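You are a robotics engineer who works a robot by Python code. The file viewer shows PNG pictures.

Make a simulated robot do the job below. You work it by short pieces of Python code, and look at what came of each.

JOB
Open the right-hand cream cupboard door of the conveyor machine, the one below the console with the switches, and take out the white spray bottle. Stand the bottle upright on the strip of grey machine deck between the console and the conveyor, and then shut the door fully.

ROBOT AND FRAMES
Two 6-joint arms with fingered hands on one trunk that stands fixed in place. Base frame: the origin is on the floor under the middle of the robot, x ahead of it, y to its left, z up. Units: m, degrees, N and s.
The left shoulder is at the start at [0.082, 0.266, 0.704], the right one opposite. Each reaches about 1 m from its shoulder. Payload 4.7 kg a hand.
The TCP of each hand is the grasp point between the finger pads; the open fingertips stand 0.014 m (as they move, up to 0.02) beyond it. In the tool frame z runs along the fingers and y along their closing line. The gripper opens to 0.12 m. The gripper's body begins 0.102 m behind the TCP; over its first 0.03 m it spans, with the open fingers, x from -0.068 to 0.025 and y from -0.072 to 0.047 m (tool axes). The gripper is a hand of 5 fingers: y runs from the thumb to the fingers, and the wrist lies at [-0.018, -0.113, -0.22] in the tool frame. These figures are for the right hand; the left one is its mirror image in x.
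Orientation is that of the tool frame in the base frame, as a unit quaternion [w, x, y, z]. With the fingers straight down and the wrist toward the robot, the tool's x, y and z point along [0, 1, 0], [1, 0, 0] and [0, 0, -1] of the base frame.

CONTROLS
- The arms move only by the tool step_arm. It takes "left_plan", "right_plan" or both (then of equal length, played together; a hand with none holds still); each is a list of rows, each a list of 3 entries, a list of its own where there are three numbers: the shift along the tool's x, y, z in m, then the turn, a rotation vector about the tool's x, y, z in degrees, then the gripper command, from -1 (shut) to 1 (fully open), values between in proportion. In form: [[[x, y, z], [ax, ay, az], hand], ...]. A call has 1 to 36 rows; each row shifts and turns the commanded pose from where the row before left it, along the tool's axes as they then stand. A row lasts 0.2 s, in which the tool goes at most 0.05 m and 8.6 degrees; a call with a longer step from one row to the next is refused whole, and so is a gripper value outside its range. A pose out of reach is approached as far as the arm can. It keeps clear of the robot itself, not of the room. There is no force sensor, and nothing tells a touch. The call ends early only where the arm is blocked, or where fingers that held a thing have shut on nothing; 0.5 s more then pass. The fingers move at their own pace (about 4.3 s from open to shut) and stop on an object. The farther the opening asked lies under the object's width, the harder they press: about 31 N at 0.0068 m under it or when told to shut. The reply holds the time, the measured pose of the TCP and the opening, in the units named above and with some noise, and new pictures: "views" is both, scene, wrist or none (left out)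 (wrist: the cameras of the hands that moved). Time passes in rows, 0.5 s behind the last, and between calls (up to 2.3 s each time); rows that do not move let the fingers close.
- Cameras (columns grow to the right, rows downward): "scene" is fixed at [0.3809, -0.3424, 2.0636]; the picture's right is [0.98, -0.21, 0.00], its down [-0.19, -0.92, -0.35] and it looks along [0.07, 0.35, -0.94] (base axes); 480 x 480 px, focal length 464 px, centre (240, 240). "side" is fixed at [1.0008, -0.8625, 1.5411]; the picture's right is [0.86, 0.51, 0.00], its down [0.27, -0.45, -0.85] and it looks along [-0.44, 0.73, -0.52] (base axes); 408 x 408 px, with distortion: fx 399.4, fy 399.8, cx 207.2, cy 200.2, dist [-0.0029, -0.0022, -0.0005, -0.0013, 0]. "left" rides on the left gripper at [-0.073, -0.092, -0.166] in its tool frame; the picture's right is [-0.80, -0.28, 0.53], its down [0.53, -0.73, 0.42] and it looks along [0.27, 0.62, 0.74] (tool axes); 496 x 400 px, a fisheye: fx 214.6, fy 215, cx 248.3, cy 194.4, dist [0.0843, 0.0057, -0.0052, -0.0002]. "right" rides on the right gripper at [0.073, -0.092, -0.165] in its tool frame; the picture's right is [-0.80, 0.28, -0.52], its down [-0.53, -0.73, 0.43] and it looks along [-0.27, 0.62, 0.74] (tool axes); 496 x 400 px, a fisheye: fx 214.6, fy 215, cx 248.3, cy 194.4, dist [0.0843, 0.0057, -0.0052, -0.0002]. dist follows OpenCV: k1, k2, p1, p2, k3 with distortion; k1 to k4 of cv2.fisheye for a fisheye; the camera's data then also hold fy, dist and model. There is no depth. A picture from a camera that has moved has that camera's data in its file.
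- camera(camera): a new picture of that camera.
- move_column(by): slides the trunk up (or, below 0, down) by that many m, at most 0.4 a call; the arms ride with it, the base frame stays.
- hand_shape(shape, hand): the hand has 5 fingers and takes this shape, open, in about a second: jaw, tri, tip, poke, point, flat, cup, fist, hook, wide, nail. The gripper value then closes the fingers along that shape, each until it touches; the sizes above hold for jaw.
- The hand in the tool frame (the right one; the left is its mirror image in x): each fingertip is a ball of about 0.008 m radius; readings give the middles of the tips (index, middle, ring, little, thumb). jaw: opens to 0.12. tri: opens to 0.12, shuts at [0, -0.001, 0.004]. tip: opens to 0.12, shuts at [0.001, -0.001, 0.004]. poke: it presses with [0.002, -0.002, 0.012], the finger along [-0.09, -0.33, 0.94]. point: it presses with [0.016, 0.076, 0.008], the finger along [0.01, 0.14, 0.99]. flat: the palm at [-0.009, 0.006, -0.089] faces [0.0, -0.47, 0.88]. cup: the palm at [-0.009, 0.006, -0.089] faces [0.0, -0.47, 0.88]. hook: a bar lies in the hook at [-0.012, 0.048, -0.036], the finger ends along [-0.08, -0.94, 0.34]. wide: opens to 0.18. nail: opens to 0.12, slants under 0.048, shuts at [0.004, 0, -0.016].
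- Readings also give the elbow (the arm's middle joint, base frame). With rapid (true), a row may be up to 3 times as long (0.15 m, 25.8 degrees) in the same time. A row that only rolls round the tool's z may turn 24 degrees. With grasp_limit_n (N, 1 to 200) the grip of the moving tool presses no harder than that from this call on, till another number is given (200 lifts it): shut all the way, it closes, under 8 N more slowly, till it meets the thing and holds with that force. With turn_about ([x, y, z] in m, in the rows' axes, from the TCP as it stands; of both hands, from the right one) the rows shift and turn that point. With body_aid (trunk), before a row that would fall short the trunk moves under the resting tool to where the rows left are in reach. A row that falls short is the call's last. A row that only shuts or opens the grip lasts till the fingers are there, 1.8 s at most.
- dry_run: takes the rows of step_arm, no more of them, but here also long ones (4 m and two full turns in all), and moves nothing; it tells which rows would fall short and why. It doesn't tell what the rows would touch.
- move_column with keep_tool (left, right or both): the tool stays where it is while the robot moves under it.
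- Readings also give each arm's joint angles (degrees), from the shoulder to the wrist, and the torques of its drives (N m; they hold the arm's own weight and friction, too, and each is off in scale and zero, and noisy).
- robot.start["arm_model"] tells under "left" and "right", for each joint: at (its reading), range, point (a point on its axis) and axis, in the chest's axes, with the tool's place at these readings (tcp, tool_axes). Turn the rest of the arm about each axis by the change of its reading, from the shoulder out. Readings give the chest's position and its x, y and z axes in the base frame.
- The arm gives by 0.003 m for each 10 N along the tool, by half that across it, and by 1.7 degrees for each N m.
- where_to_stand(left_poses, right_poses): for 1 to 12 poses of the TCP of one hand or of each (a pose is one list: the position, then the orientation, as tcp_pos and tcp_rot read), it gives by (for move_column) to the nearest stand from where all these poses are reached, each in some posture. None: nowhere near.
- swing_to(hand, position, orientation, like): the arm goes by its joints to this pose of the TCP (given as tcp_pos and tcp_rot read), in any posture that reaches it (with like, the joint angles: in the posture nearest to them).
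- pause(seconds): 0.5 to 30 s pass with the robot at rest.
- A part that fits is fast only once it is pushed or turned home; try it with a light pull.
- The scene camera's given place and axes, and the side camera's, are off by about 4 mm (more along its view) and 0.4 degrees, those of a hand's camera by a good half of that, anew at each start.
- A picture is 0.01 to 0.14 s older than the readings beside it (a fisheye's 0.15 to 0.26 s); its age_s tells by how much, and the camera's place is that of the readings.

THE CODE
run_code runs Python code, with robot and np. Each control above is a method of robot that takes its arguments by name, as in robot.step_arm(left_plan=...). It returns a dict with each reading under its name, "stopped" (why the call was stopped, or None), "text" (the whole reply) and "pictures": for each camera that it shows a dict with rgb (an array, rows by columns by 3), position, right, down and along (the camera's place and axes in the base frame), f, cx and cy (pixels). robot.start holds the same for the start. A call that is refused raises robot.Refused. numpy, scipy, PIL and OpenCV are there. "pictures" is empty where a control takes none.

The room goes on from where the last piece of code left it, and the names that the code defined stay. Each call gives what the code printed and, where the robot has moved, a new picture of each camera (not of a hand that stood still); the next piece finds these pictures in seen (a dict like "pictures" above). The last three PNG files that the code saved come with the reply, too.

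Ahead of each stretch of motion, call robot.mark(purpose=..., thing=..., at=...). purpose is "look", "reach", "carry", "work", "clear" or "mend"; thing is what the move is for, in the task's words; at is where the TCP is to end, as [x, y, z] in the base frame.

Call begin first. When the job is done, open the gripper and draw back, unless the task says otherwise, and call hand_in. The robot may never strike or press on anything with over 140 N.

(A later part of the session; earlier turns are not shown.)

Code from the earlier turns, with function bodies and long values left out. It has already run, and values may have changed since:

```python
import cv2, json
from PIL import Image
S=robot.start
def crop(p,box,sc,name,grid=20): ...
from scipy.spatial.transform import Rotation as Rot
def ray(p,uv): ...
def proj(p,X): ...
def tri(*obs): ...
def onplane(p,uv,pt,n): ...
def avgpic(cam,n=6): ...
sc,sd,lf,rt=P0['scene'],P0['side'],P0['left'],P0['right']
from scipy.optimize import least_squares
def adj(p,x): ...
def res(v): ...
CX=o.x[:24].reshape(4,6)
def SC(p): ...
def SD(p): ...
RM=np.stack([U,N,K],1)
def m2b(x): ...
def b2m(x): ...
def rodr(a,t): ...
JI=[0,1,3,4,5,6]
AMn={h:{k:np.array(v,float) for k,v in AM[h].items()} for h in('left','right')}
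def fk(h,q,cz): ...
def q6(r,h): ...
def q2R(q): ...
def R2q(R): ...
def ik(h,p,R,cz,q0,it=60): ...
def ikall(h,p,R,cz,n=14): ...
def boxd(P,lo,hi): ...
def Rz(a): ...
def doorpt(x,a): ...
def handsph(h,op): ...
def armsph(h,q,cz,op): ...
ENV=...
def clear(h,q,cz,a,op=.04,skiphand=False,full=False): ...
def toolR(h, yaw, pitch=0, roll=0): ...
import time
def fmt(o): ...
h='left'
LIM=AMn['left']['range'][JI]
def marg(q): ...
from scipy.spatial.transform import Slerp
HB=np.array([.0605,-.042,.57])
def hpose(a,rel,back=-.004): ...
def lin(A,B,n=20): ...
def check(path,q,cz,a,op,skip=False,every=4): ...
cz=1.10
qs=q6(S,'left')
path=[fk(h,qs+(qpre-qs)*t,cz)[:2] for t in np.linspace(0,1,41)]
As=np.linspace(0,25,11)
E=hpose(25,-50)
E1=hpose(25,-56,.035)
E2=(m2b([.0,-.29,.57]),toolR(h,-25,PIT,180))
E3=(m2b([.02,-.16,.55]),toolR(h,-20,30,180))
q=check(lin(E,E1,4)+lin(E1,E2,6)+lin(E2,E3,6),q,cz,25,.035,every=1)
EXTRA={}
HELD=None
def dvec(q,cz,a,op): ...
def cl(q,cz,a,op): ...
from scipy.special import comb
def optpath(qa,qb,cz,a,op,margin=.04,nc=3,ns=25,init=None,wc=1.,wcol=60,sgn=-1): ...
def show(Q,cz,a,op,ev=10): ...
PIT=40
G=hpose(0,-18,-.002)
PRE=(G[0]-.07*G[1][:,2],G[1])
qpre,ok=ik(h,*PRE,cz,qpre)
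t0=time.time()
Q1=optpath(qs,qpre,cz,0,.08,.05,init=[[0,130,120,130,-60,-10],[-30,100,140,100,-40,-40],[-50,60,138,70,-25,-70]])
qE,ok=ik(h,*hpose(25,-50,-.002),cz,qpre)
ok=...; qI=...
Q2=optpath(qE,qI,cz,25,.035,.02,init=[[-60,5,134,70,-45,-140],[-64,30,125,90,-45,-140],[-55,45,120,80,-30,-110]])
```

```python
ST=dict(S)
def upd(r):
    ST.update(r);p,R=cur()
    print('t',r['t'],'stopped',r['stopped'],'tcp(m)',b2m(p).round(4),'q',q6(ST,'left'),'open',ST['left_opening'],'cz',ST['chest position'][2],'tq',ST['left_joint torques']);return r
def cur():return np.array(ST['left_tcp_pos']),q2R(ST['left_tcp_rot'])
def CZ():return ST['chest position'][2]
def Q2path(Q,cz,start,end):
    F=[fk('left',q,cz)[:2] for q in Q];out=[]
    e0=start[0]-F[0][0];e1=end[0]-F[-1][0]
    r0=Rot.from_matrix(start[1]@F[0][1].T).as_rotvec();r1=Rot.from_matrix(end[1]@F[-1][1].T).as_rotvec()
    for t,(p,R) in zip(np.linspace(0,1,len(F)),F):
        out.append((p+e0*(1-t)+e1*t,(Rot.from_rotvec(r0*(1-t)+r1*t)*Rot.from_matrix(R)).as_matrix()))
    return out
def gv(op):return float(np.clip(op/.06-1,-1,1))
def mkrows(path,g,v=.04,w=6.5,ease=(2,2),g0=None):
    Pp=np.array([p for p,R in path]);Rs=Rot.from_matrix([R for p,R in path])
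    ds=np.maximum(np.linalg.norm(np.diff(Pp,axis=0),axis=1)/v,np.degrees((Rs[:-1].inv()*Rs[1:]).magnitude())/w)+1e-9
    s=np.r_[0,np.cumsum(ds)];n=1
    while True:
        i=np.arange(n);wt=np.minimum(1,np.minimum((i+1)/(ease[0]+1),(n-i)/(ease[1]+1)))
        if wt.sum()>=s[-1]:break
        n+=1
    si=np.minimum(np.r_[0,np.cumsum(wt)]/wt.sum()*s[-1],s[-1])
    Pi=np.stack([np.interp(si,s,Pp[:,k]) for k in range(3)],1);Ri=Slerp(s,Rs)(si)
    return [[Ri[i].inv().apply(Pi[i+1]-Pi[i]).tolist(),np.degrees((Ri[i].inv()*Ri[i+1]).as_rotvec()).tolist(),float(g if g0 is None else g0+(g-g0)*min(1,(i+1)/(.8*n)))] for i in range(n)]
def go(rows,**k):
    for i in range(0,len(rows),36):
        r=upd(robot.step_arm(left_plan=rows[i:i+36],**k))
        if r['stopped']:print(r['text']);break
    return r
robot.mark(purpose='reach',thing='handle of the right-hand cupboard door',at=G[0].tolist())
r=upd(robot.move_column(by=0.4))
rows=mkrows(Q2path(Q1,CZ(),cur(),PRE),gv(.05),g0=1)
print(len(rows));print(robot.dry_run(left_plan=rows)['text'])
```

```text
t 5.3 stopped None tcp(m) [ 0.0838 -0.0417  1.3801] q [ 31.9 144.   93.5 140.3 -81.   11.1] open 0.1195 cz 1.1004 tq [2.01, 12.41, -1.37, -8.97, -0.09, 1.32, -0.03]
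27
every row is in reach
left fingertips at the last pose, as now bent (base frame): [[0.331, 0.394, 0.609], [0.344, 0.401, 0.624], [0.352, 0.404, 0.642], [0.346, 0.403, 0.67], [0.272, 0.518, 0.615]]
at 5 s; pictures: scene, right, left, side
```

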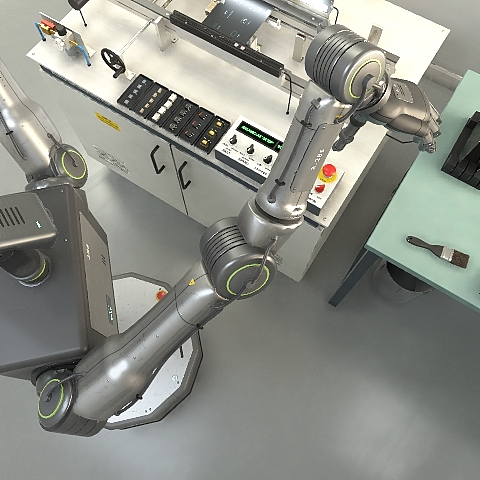

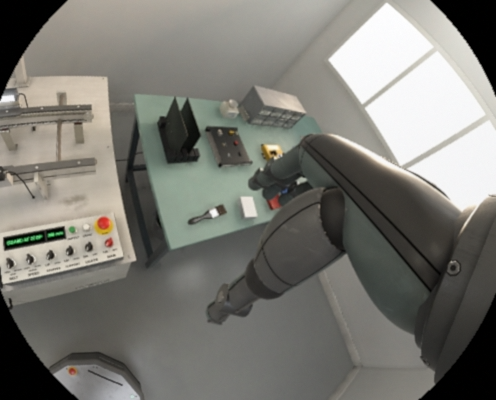

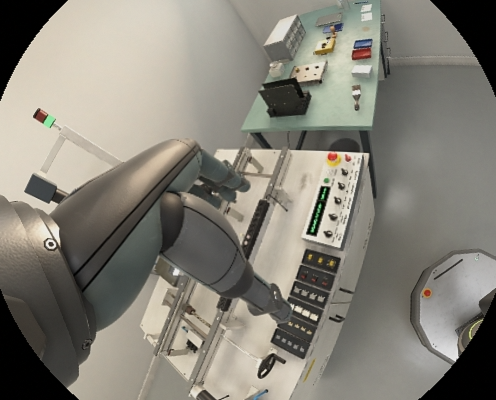

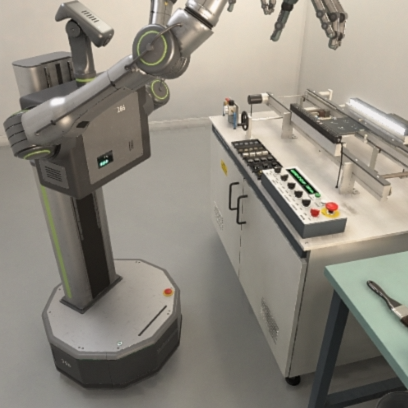

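```python
P1=dict(seen);sc1=SC(avgpic('scene'));sd1=SD(avgpic('side'))
for k,a,b in [('wheel',(113,61),(244,121)),('air',(50,27),(228,101)),('tray fl',(118,102),(232,143)),('clamp',(282,68),(339,139))]:
    X,e=tri((sc1,a),(sd1,b));print(k,b2m(X).round(3),e)
ENV['wheel']=([-.40,.12,.77],[-.27,.22,.92]);ENV['air']=([-.62,.03,.77],[-.44,.16,.92])
show(Q1,cz,0,.08)
crop(sc1,(0,0,240,170),4,'a.png');crop(sd1,(200,70,408,260),5,'b.png')
```

```text
wheel [-0.258  0.084  0.858] [array([-0.1,  0.1]), array([ 0.1, -0.1])]
air [-0.503  0.074  0.879] [array([ 0.6, -0.7]), array([-0.5,  0.2])]
tray fl [-0.201  0.006  0.776] [array([ 0.3, -0.4]), array([-0.3,  0.1])]
clamp [0.252 0.279 0.955] [array([-0.3,  0.3]), array([ 0.3, -0.2])]
[ 0.082 -0.045  1.383] [ 32. 144.  93. 140. -81.  11.] 0.116 column/sh
[ 0.085 -0.046  1.292] [ 27. 141. 104. 138. -80.   4.] 0.115 column/sh
[ 0.085 -0.047  1.208] [ 23. 137. 114. 135. -78.  -5.] 0.113 column/sh
[ 0.084 -0.049  1.127] [ 18. 131. 122. 130. -73. -13.] 0.111 column/sh
[ 0.082 -0.053  1.044] [ 11. 125. 129. 123. -68. -22.] 0.109 column/sh
[ 0.079 -0.062  0.959] [  1. 117. 135. 115. -62. -30.] 0.102 console/hand
[ 0.074 -0.077  0.875] [-10. 108. 138. 104. -55. -38.] 0.072 console/hand
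[ 0.068 -0.096  0.795] [-22.  97. 139.  93. -48. -47.] 0.055 deck/hand
[ 0.059 -0.109  0.722] [-33.  84. 137.  79. -40. -56.] 0.065 deck/hand
[ 0.049 -0.108  0.661] [-41.  66. 133.  66. -30. -68.] 0.050 handle/hand
[ 0.045 -0.091  0.615] [-45.  43. 127.  53. -17. -83.] 0.040 handle/hand
at 5 s; pictures: a.png, b.png
```

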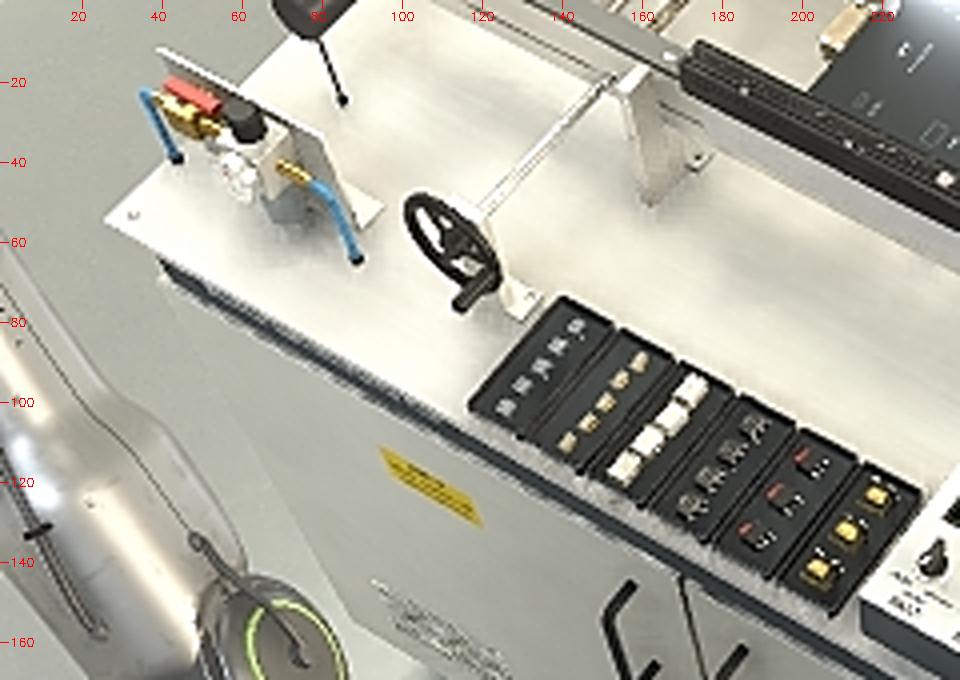

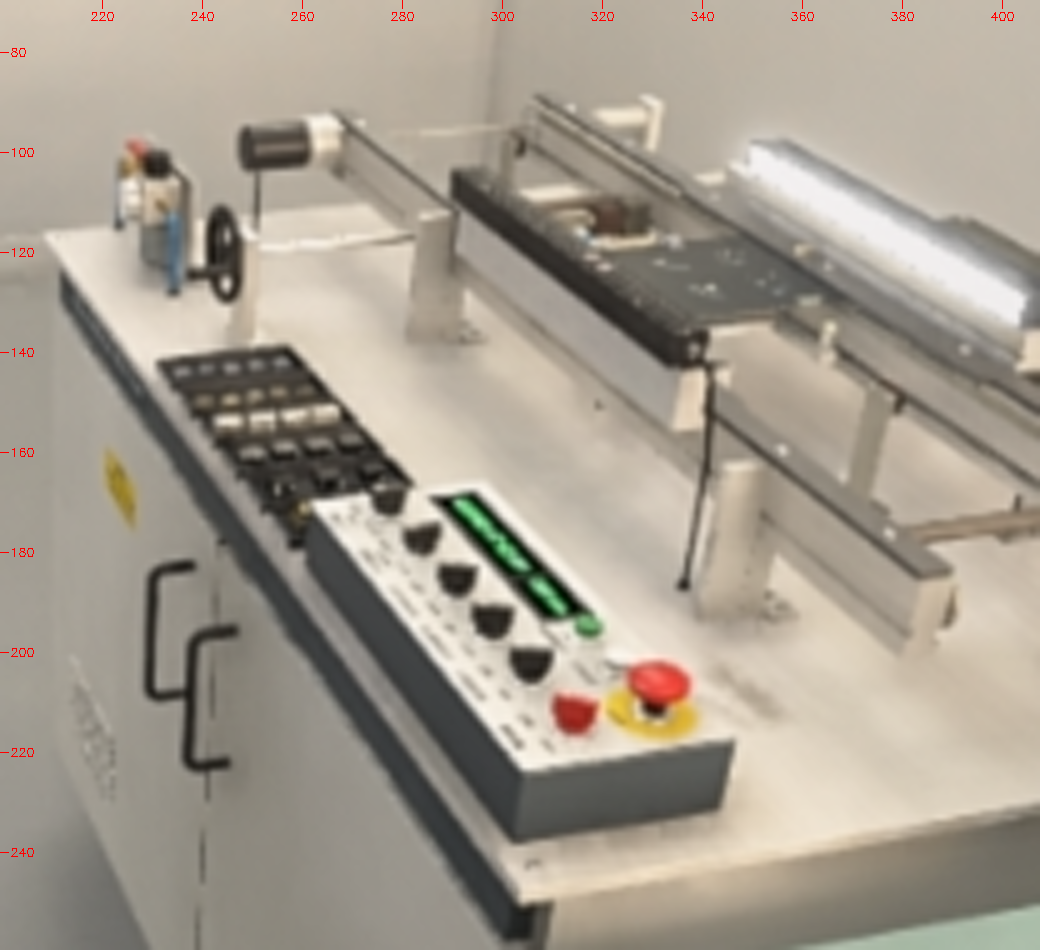

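```python
ENV['wheel']=([-.315,.04,.77],[-.205,.29,.915]);ENV['air']=([-.56,.03,.77],[-.38,.13,.91]);ENV['clamp']=([-.17,.268,.88],[.255,.31,.965]);ENV['post']=([.29,.262,.77],[.345,.31,.93])
print(min(dvec(q,CZ(),0,.08)[0].min() for q in Q1[:92]))
if min(dvec(q,CZ(),0,.08)[0].min() for q in Q1[:92])>.04:
    r=go(rows)
    pl=robot.camera(camera='left')['pictures']['left']
    def overlay(p,lines,name,sc=2,box=None):
        im=cv2.resize(np.ascontiguousarray(p['rgb']),None,fx=sc,fy=sc,interpolation=cv2.INTER_CUBIC)
        for L in lines:
            L=np.array(L,float);D=np.concatenate([np.linspace(a,b,15) for a,b in zip(L[:-1],L[1:])])
            uv=((proj(p,m2b(D))+.5)*sc-.5).round().astype(np.int32);cv2.polylines(im,[uv],False,(255,0,0),1)
        if box:im=im[box[1]*sc:box[3]*sc,box[0]*sc:box[2]*sc]
        Image.fromarray(im).save(name)
    def doorlines(a):
        return [doorpt([[.0605,0,.64],[.0605,-.042,.64],[.0605,-.042,.5],[.0605,0,.5]],a),doorpt([[0.001,0,.696],[.589,0,.696],[.589,0,.103],[0.001,0,.103],[0.001,0,.696]],a),[[-.06,0,.64],[-.06,-.042,.64],[-.06,-.042,.5],[-.06,0,.5]]]
    R0l=q2R(S['left_tcp_rot'])
    def LF(p):
        R=np.stack([p['right'],p['down'],p['along']],1)@np.stack([lf['right'],lf['down'],lf['along']],1).T
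        return adj(p,np.r_[R@CX[2,:3],R@CX[2,3:]])
    overlay(LF(pl),doorlines(0),'a.png')
```

```text
0.04958732456170007
t 12.2 stopped None tcp(m) [ 0.0436 -0.0926  0.6169] q [-45.6  43.1 127.4  51.9 -17.2 -82.3] open 0.0502 cz 1.0995 tq [-7.59, 10.84, -1.4, 6.94, 0.29, 1.69, 0.15]
at 12 s; pictures: scene, left, side, a.png
```

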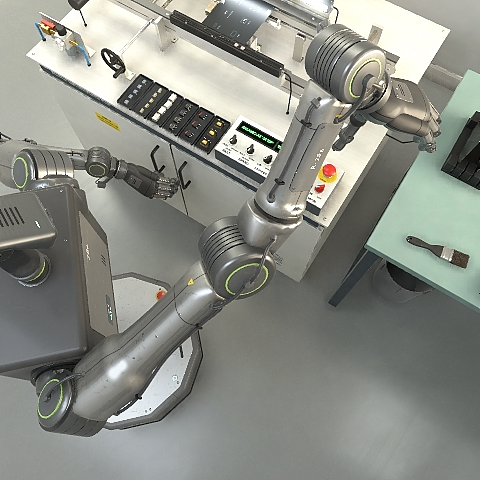

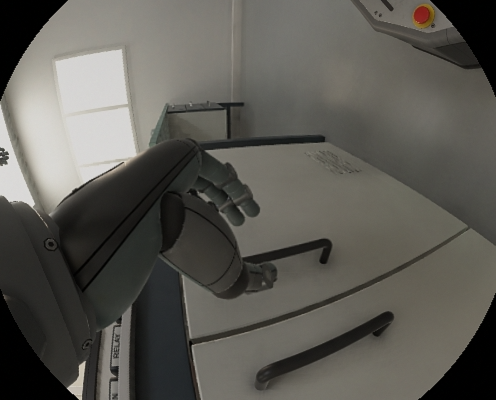

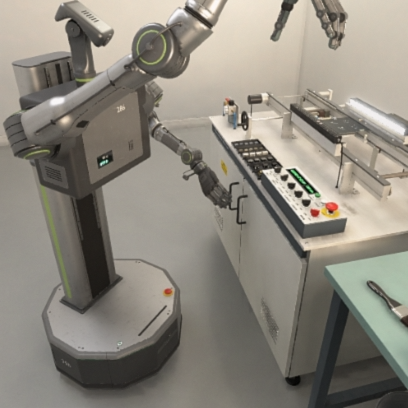

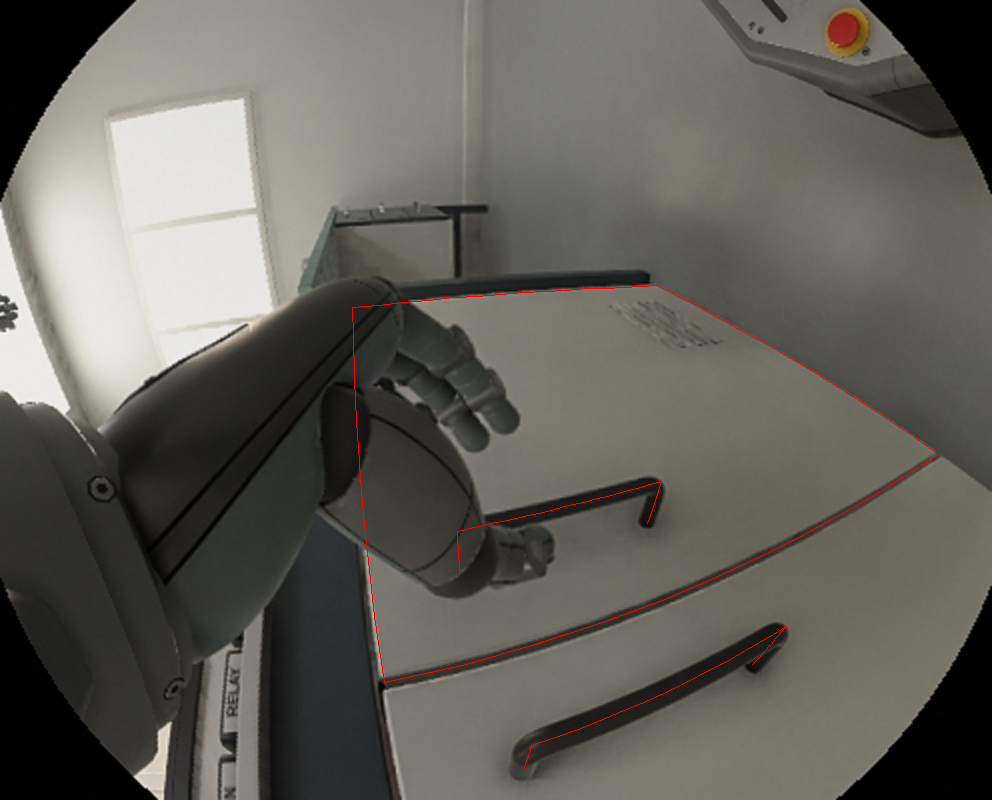

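```python
G=hpose(0,-18,-.004)
rows=mkrows(lin(cur(),G),gv(.045),v=.025,ease=(1,2))+[[[0,0,0],[0,0,0],-1]]
r=go(rows);print(ST['left_fingertips'])
pl=robot.camera(camera='left')['pictures']['left'];crop(pl,(150,130,400,380),4,'a.png')
```

```text
t 16.2 stopped None tcp(m) [ 0.0609 -0.0377  0.5677] q [-36.3  39.9 115.7  67.4 -19.1 -99.2] open 0.0018 cz 1.1003 tq [-4.65, 10.63, -1.45, 8.22, 1.02, 1.26, 0.33]
[[-0.0032, 0.012, 0.0046], [0.013, 0.0004, 0.0017], [0.0315, 0.0028, 0.0], [0.0513, 0.0061, -0.0142], [-0.001, -0.0042, 0.0004]]
at 16 s; pictures: scene, left, side, a.png
```

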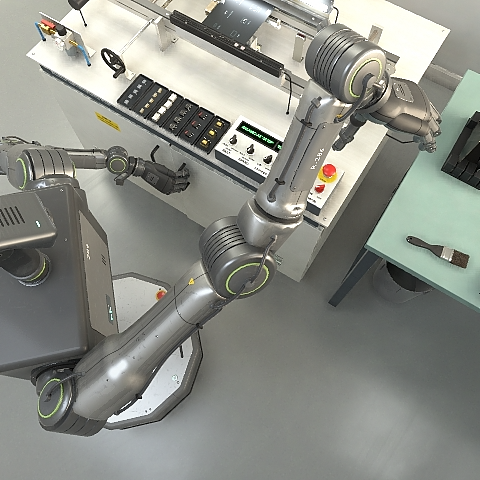

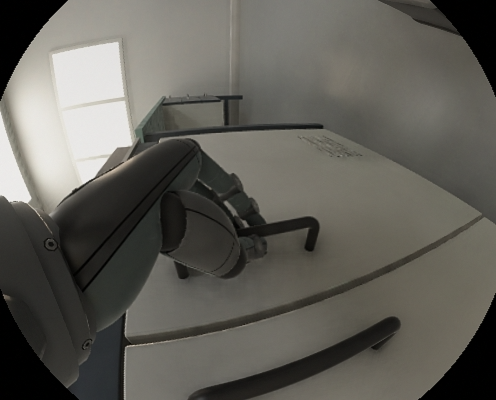

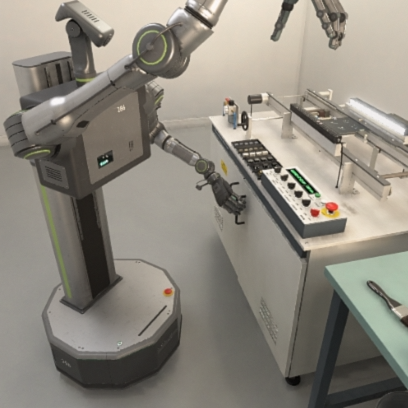

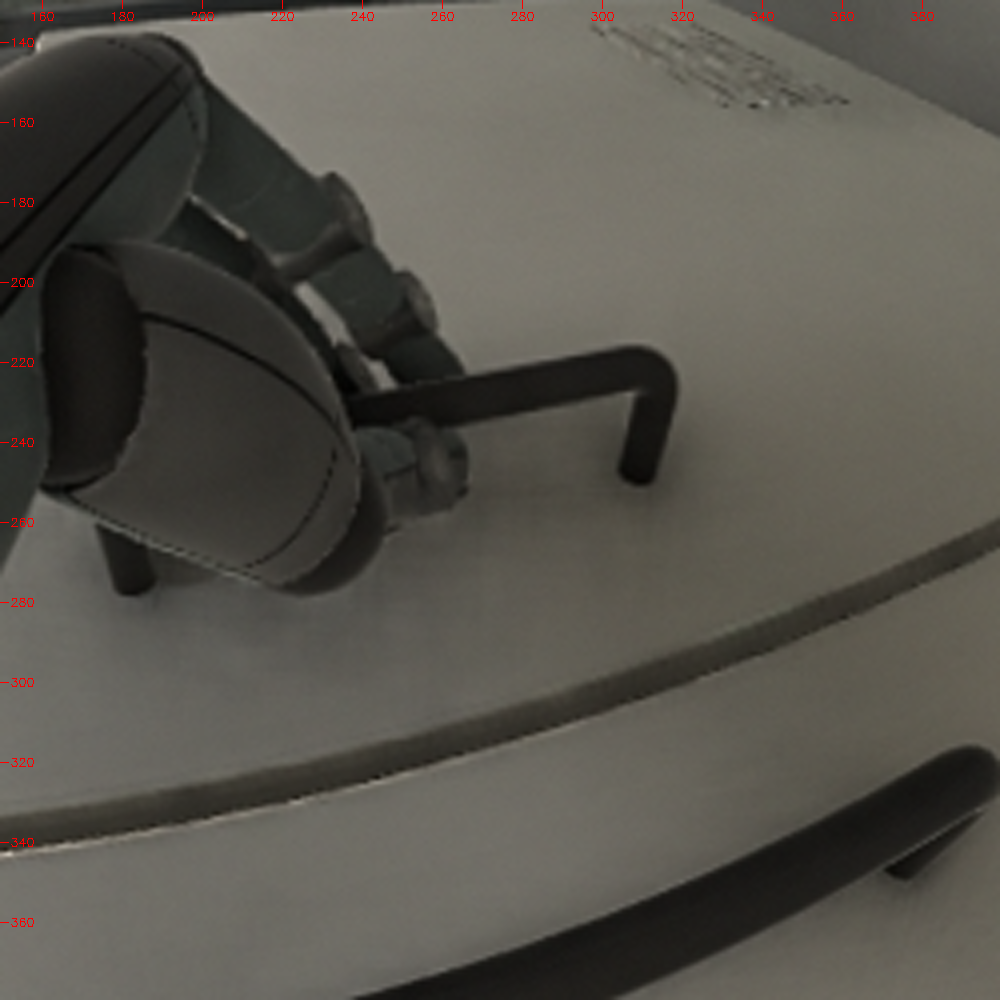

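```python
def relyaw(a):return -18-32*a/25
robot.mark(purpose='work',thing='right-hand cupboard door',at=hpose(25,-50)[0].tolist())
path=[cur()]+[hpose(a,relyaw(a)) for a in np.linspace(1,10,20)]
rows=mkrows(path,-1,v=.018,ease=(3,1))
print(robot.dry_run(left_plan=mkrows([cur()]+[hpose(a,relyaw(a)) for a in np.linspace(1,27,20)],-1,v=.018))['text'])
r=go(rows);print(ST['left_fingertips'])
pl=LF(robot.camera(camera='left')['pictures']['left']);overlay(pl,doorlines(10),'a.png');PL10=pl
overlay(SC(avgpic('scene',2)),doorlines(10),'b.png',3,(80,100,380,340))
```

```text
every row is in reach
left fingertips at the last pose, as now bent (base frame): [[0.249, 0.246, 0.567], [0.254, 0.261, 0.581], [0.265, 0.262, 0.597], [0.267, 0.259, 0.621], [0.243, 0.261, 0.571]]
t 18.5 stopped None tcp(m) [ 0.0784 -0.1303  0.5734] q [ -43.    29.2  124.1   61.6  -24.5 -105.1] open 0.0 cz 1.1003 tq [-6.49, 9.1, -1.34, 11.85, 0.99, 2.65, 0.05]
[[-0.0089, 0.0116, 0.0048], [0.0124, -0.0043, 0.0008], [0.0326, -0.0004, -0.002], [0.0516, 0.0042, -0.0145], [-0.0018, -0.0018, 0.0007]]
at 18 s; pictures: scene, left, side, a.png, b.png
```

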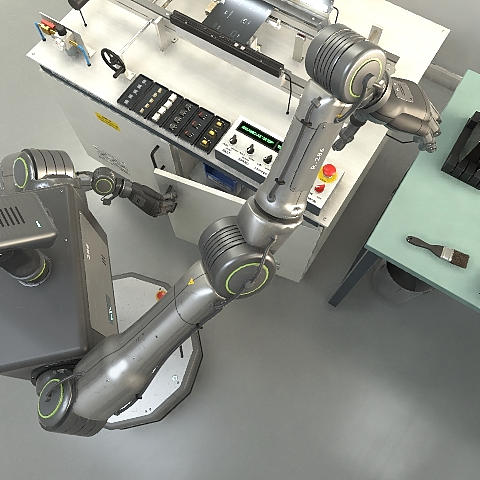

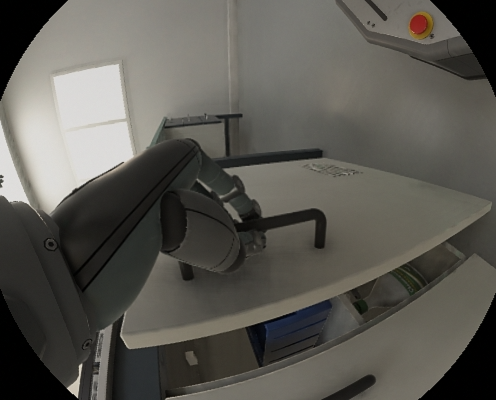

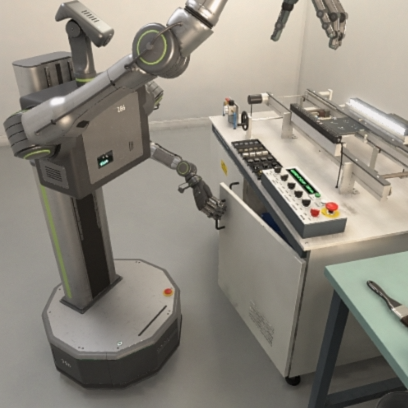

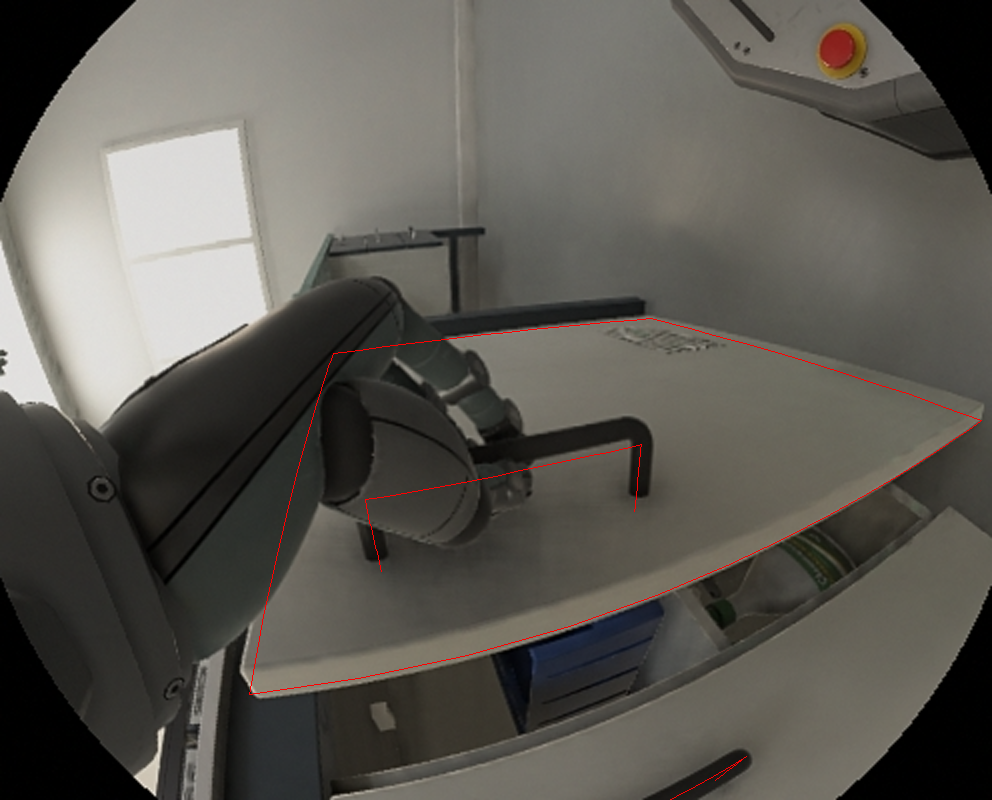

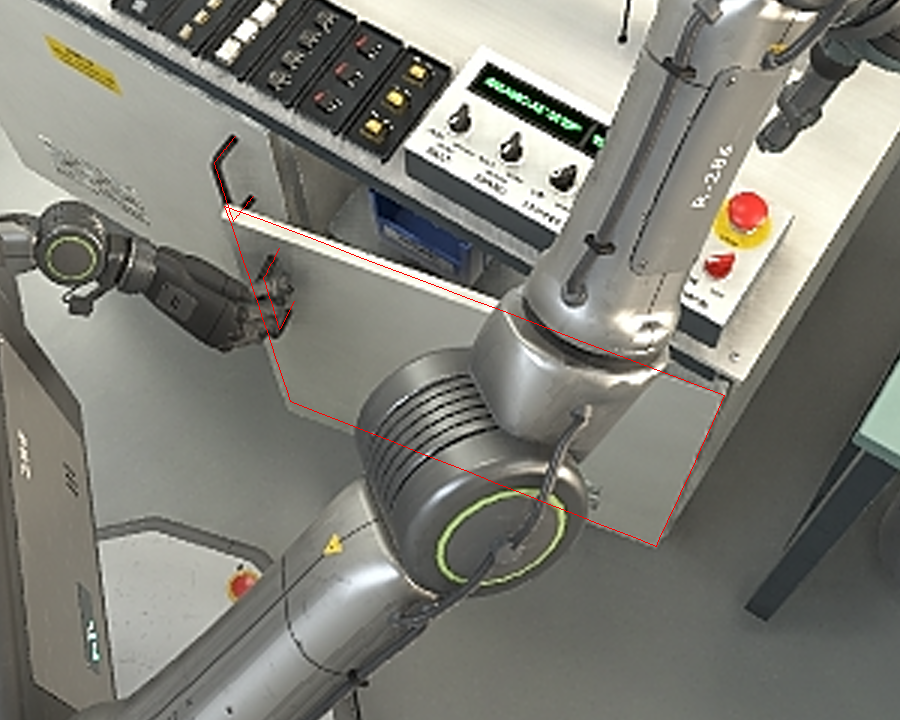

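```python
path=[cur()]+[hpose(a,relyaw(a)) for a in np.linspace(11,26,20)]
rows=mkrows(path,-1,v=.02,ease=(1,4))
r=go(rows);print(ST['left_fingertips'])
pl=LF(avgpic('left',3));overlay(pl,doorlines(27),'a.png');PL26=pl
sc2=SC(avgpic('scene',3));sd2=SD(avgpic('side',3))
overlay(sc2,doorlines(27),'b.png',4,(80,100,340,340))
overlay(sd2,doorlines(27),'c.png',4,(120,140,340,400))
```

```text
t 21.0 stopped None tcp(m) [ 0.1381 -0.2656  0.573 ] q [ -51.1    3.   130.9   59.   -41.9 -126.8] open 0.0 cz 1.1002 tq [-11.66, 1.26, -1.49, 8.31, 1.24, 0.5, 0.08]
[[-0.0033, 0.0127, 0.0048], [0.0131, -0.0049, 0.0011], [0.0322, -0.0019, -0.0017], [0.0516, 0.0042, -0.0145], [-0.0015, 0.0029, -0.001]]
at 21 s; pictures: scene, left, side, a.png, b.png, c.png
```

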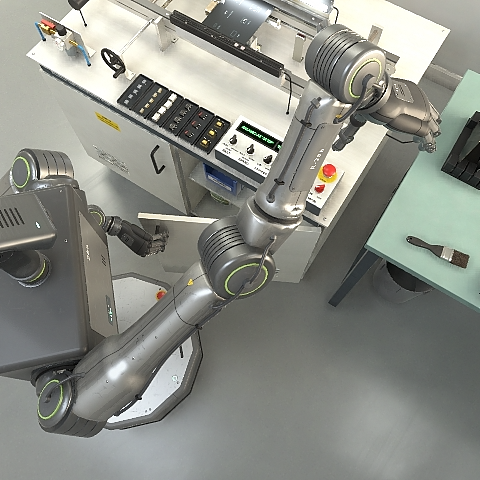

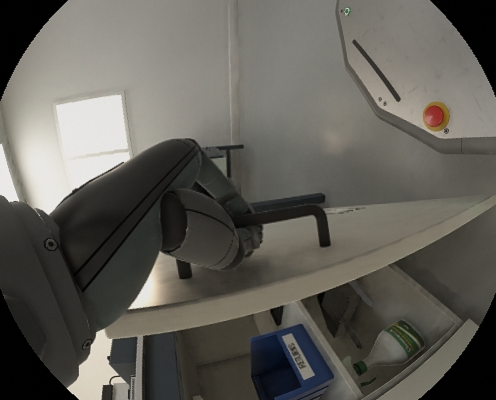

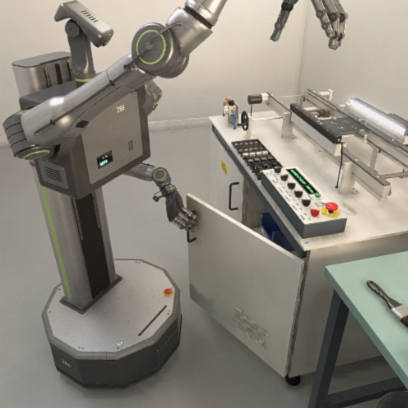

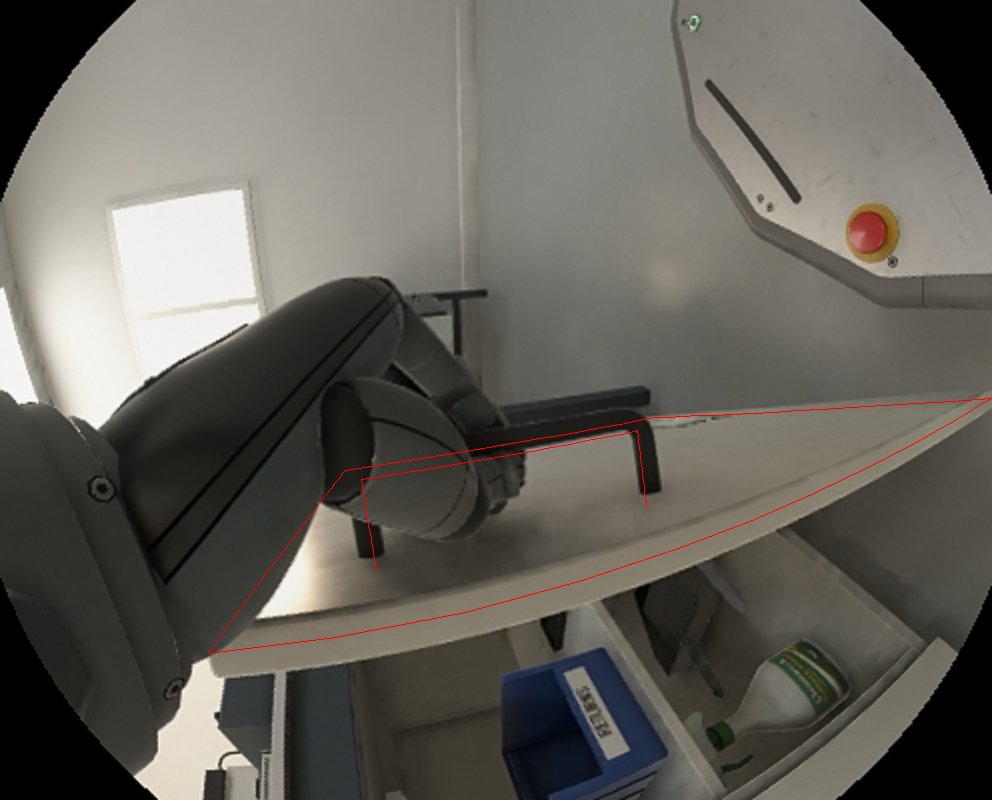

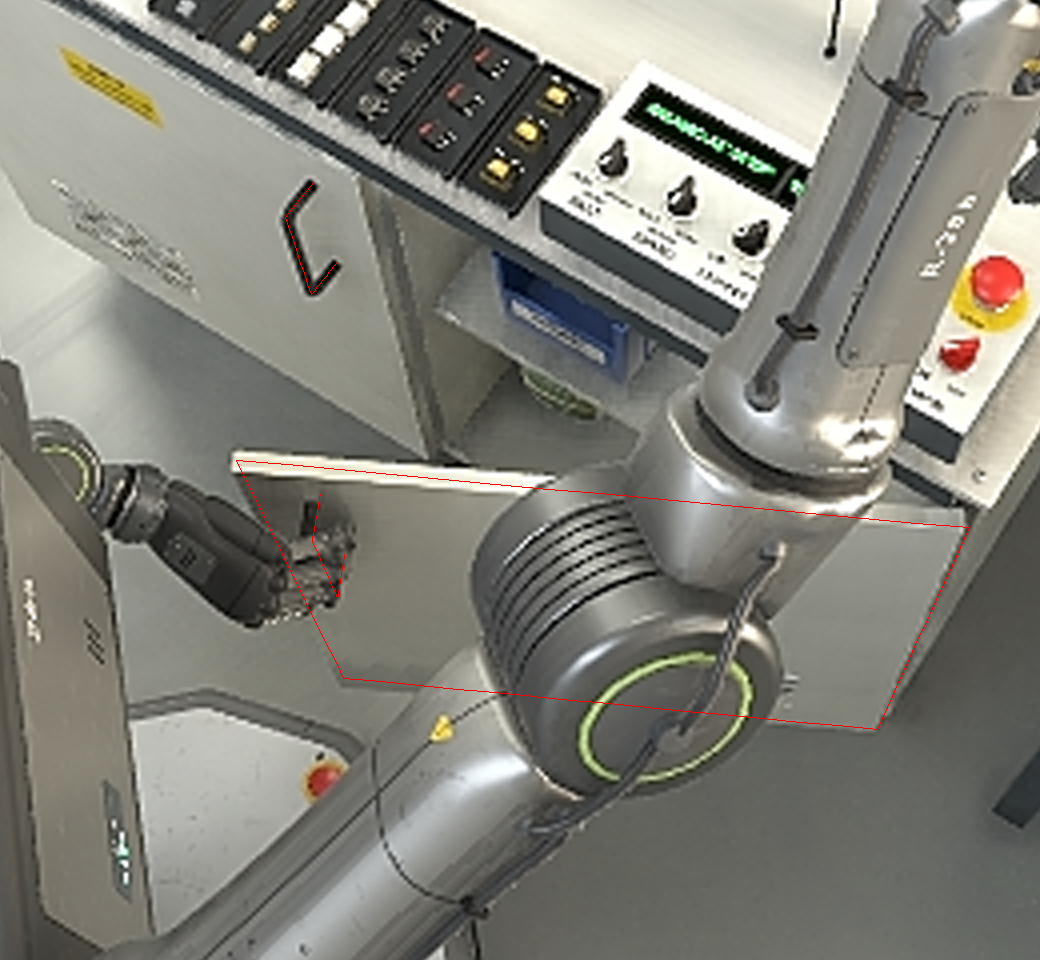

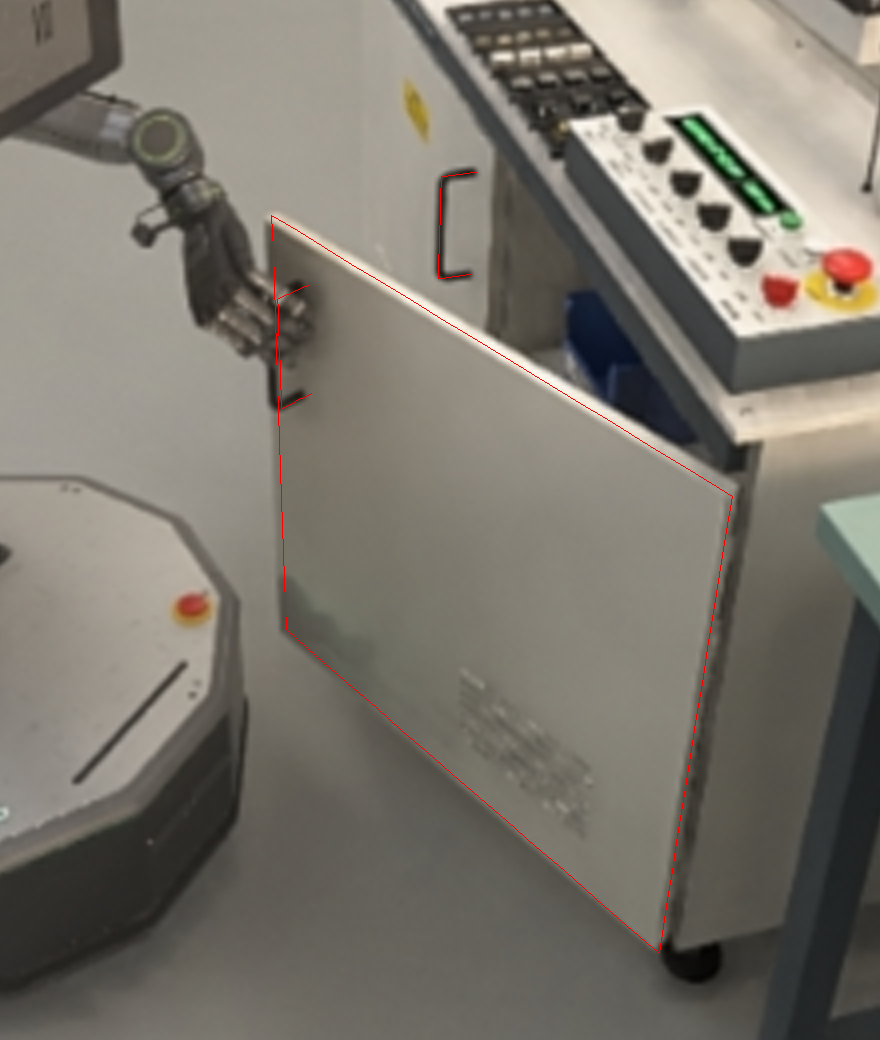

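```python
def bright(p,g=.65,m=None):
    im=p['rgb'].astype(float);return (np.clip(im/(m or 200),0,1)**g*255).astype(np.uint8)
PL26=LF(avgpic('left',8))
crop(bright(PL26),(270,250,490,400),5,'a.png',10)
crop(bright(PL10),(290,230,490,350),5,'b.png',10)
crop(bright(sc2),(170,150,260,230),10,'c.png',10)
print(b2m(PL10['position']),b2m(PL26['position']))
```

```text
[-0.07119904 -0.26132968  0.62480906] [-0.02125441 -0.38414565  0.62784757]
at 21 s; pictures: a.png, b.png, c.png
```

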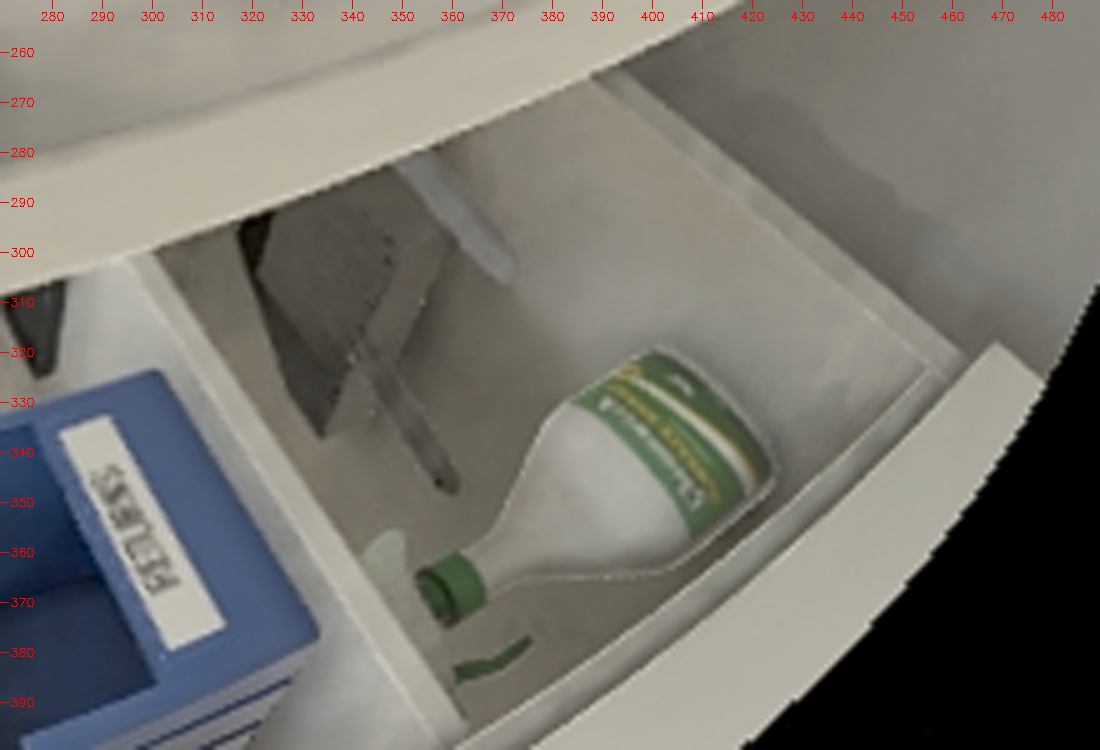

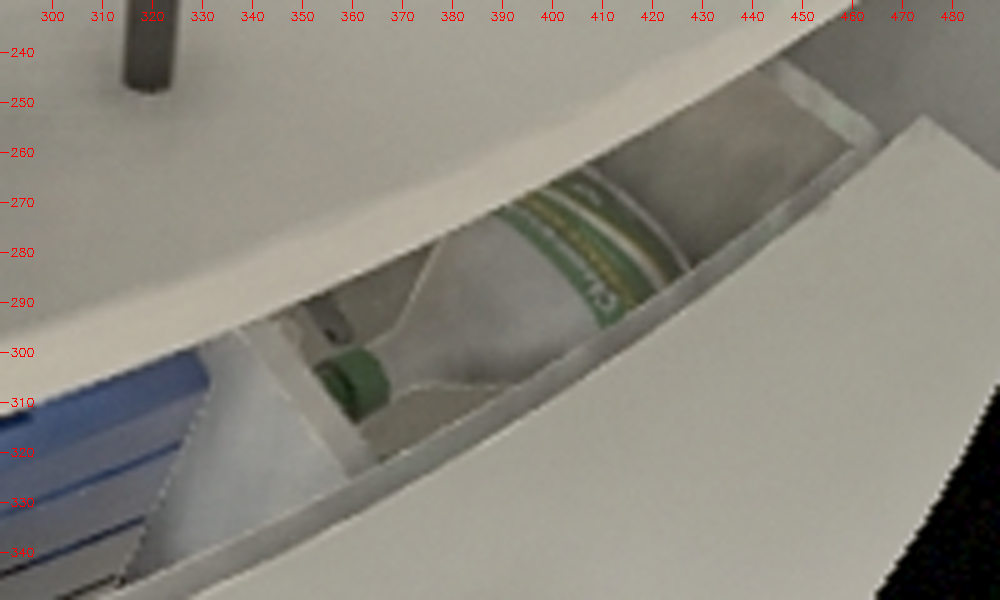

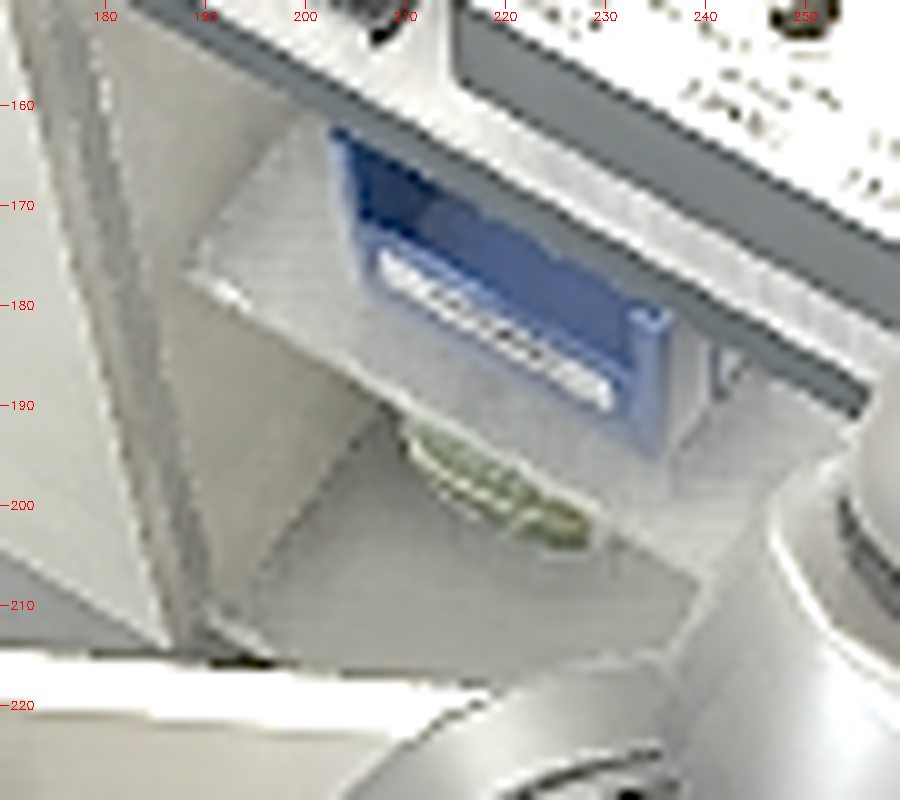

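```python
def trm(*o):
    X,e=tri(*o);return b2m(X).round(3),[x.tolist() for x in e]
def pln(p,uv,ax,val):
    pt=np.zeros(3);pt[ax]=val;return b2m(onplane(p,uv,m2b(pt),RM[:,ax])).round(3)
print('collar',trm((PL26,(359.7,367.3)),(PL10,(360,306.3))))
print('bin fl',trm((PL26,(333.5,376)),(PL10,(331.8,307.5)),(sc2,(206,179))))
print('bin fr',trm((PL26,(301.5,323.5)),(sc2,(236,196))))
print('label',trm((PL26,(304,379.3)),(sc2,(207.5,174))))
print('sill corner',trm((PL26,(463,321)),(PL10,(465.5,256.5)),(sc2,(190,212.5))))
print('sill top corner',trm((PL26,(458.5,326)),(PL10,(463,258.5)),(sc2,(190.5,211))))
print('bottle right bottom',trm((PL26,(402,318.7)),(sc2,(229,204))))
print('pin',trm((PL26,(357.5,346)),(PL10,(356,296.5))))
for u in(.005,.01,.015):print('shelf corner',pln(sc2,(188.7,176),0,u),'floor',pln(sc2,(207,190),0,u),pln(sc2,(193,209),0,u))
for n in(.03,.04,.05):print('shelf edge',pln(PL26,(296,301),1,n),pln(PL26,(360,397),1,n),pln(sc2,(238,206),1,n),'under',pln(PL26,(300.5,300),1,n),pln(PL26,(363.5,394),1,n))
for z in(.11,.12,.13):print('bottom',[pln(sc2,uv,2,z) for uv in[(210,195),(219,201.8),(229,204.5)]],[pln(PL26,uv,2,z) for uv in[(425,345),(416,329),(402,318.7)]])
for n in(.15,.165):print('outline',[pln(PL26,uv,1,n) for uv in[(425,346),(403,363),(385,365),(367,368),(363,360),(372,349),(380,332),(400,318.7),(360,384),(375.5,377.5),(350,356),(342,361)]])
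```

```text
collar (array([0.083, 0.134, 0.328]), [[0.1, 0.0], [-0.0, 0.0]])
bin fl (array([0.081, 0.07 , 0.424]), [[0.1, -0.1], [0.1, -1.2], [-0.2, -0.6]])
bin fr (array([0.222, 0.072, 0.423]), [[0.1, -0.5], [-0.1, -0.3]])
label (array([0.097, 0.065, 0.483]), [[-0.1, 0.5], [0.1, 0.2]])
sill corner (array([0.005, 0.015, 0.106]), [[-1.6, -0.8], [1.5, 1.0], [-0.1, 0.1]])
sill top corner (array([0.006, 0.018, 0.121]), [[-0.9, -2.3], [0.4, 1.9], [-0.4, -0.2]])
bottle right bottom (array([0.135, 0.145, 0.114]), [[0.0, 0.4], [0.1, 0.2]])
pin (array([0.18 , 0.293, 0.198]), [[-0.1, -0.0], [0.2, 0.0]])
shelf corner [0.005 0.055 0.393] floor [0.005 0.155 0.102] [0.005 0.039 0.101]
shelf corner [0.01  0.05  0.406] floor [0.01  0.149 0.117] [0.01  0.034 0.116]
shelf corner [0.015 0.045 0.419] floor [0.015 0.143 0.132] [0.015 0.029 0.131]
shelf edge [0.259 0.03  0.425] [0.015 0.03  0.422] [0.258 0.03  0.445] under [0.257 0.03  0.414] [0.017 0.03  0.413]
shelf edge [0.265 0.04  0.42 ] [0.016 0.04  0.417] [0.252 0.04  0.42 ] under [0.264 0.04  0.408] [0.018 0.04  0.408]
shelf edge [0.272 0.05  0.415] [0.017 0.05  0.412] [0.245 0.05  0.394] under [0.271 0.05  0.403] [0.019 0.05  0.403]
bottom [array([0.034, 0.138, 0.11 ]), array([0.089, 0.131, 0.11 ]), array([0.135, 0.145, 0.11 ])] [array([0.036, 0.156, 0.11 ]), array([0.085, 0.137, 0.11 ]), array([0.137, 0.147, 0.11 ])]
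bottom [array([0.037, 0.134, 0.12 ]), array([0.092, 0.128, 0.12 ]), array([0.138, 0.141, 0.12 ])] [array([0.035, 0.145, 0.12 ]), array([0.083, 0.127, 0.12 ]), array([0.134, 0.137, 0.12 ])]
bottom [array([0.04, 0.13, 0.13]), array([0.094, 0.124, 0.13 ]), array([0.141, 0.137, 0.13 ])] [array([0.034, 0.135, 0.13 ]), array([0.081, 0.117, 0.13 ]), array([0.131, 0.127, 0.13 ])]
outline [array([0.034, 0.15 , 0.118]), array([0.035, 0.15 , 0.212]), array([0.058, 0.15 , 0.258]), array([0.076, 0.15 , 0.304]), array([0.098, 0.15 , 0.3  ]), array([0.111, 0.15 , 0.259]), array([0.14 , 0.15 , 0.203]), array([0.141, 0.15 , 0.113]), array([0.052, 0.15 , 0.344]), array([0.045, 0.15 , 0.301]), array([0.123, 0.15 , 0.323]), array([0.122, 0.15 , 0.349])]
outline [array([0.035, 0.165, 0.104]), array([0.037, 0.165, 0.201]), array([0.06 , 0.165, 0.248]), array([0.079, 0.165, 0.295]), array([0.102, 0.165, 0.291]), array([0.115, 0.165, 0.248]), array([0.144, 0.165, 0.191]), array([0.146, 0.165, 0.099]), array([0.054, 0.165, 0.336]), array([0.047, 0.165, 0.292]), array([0.127, 0.165, 0.315]), array([0.126, 0.165, 0.342])]
at 21 s; pictures: none, as the robot has not moved
```

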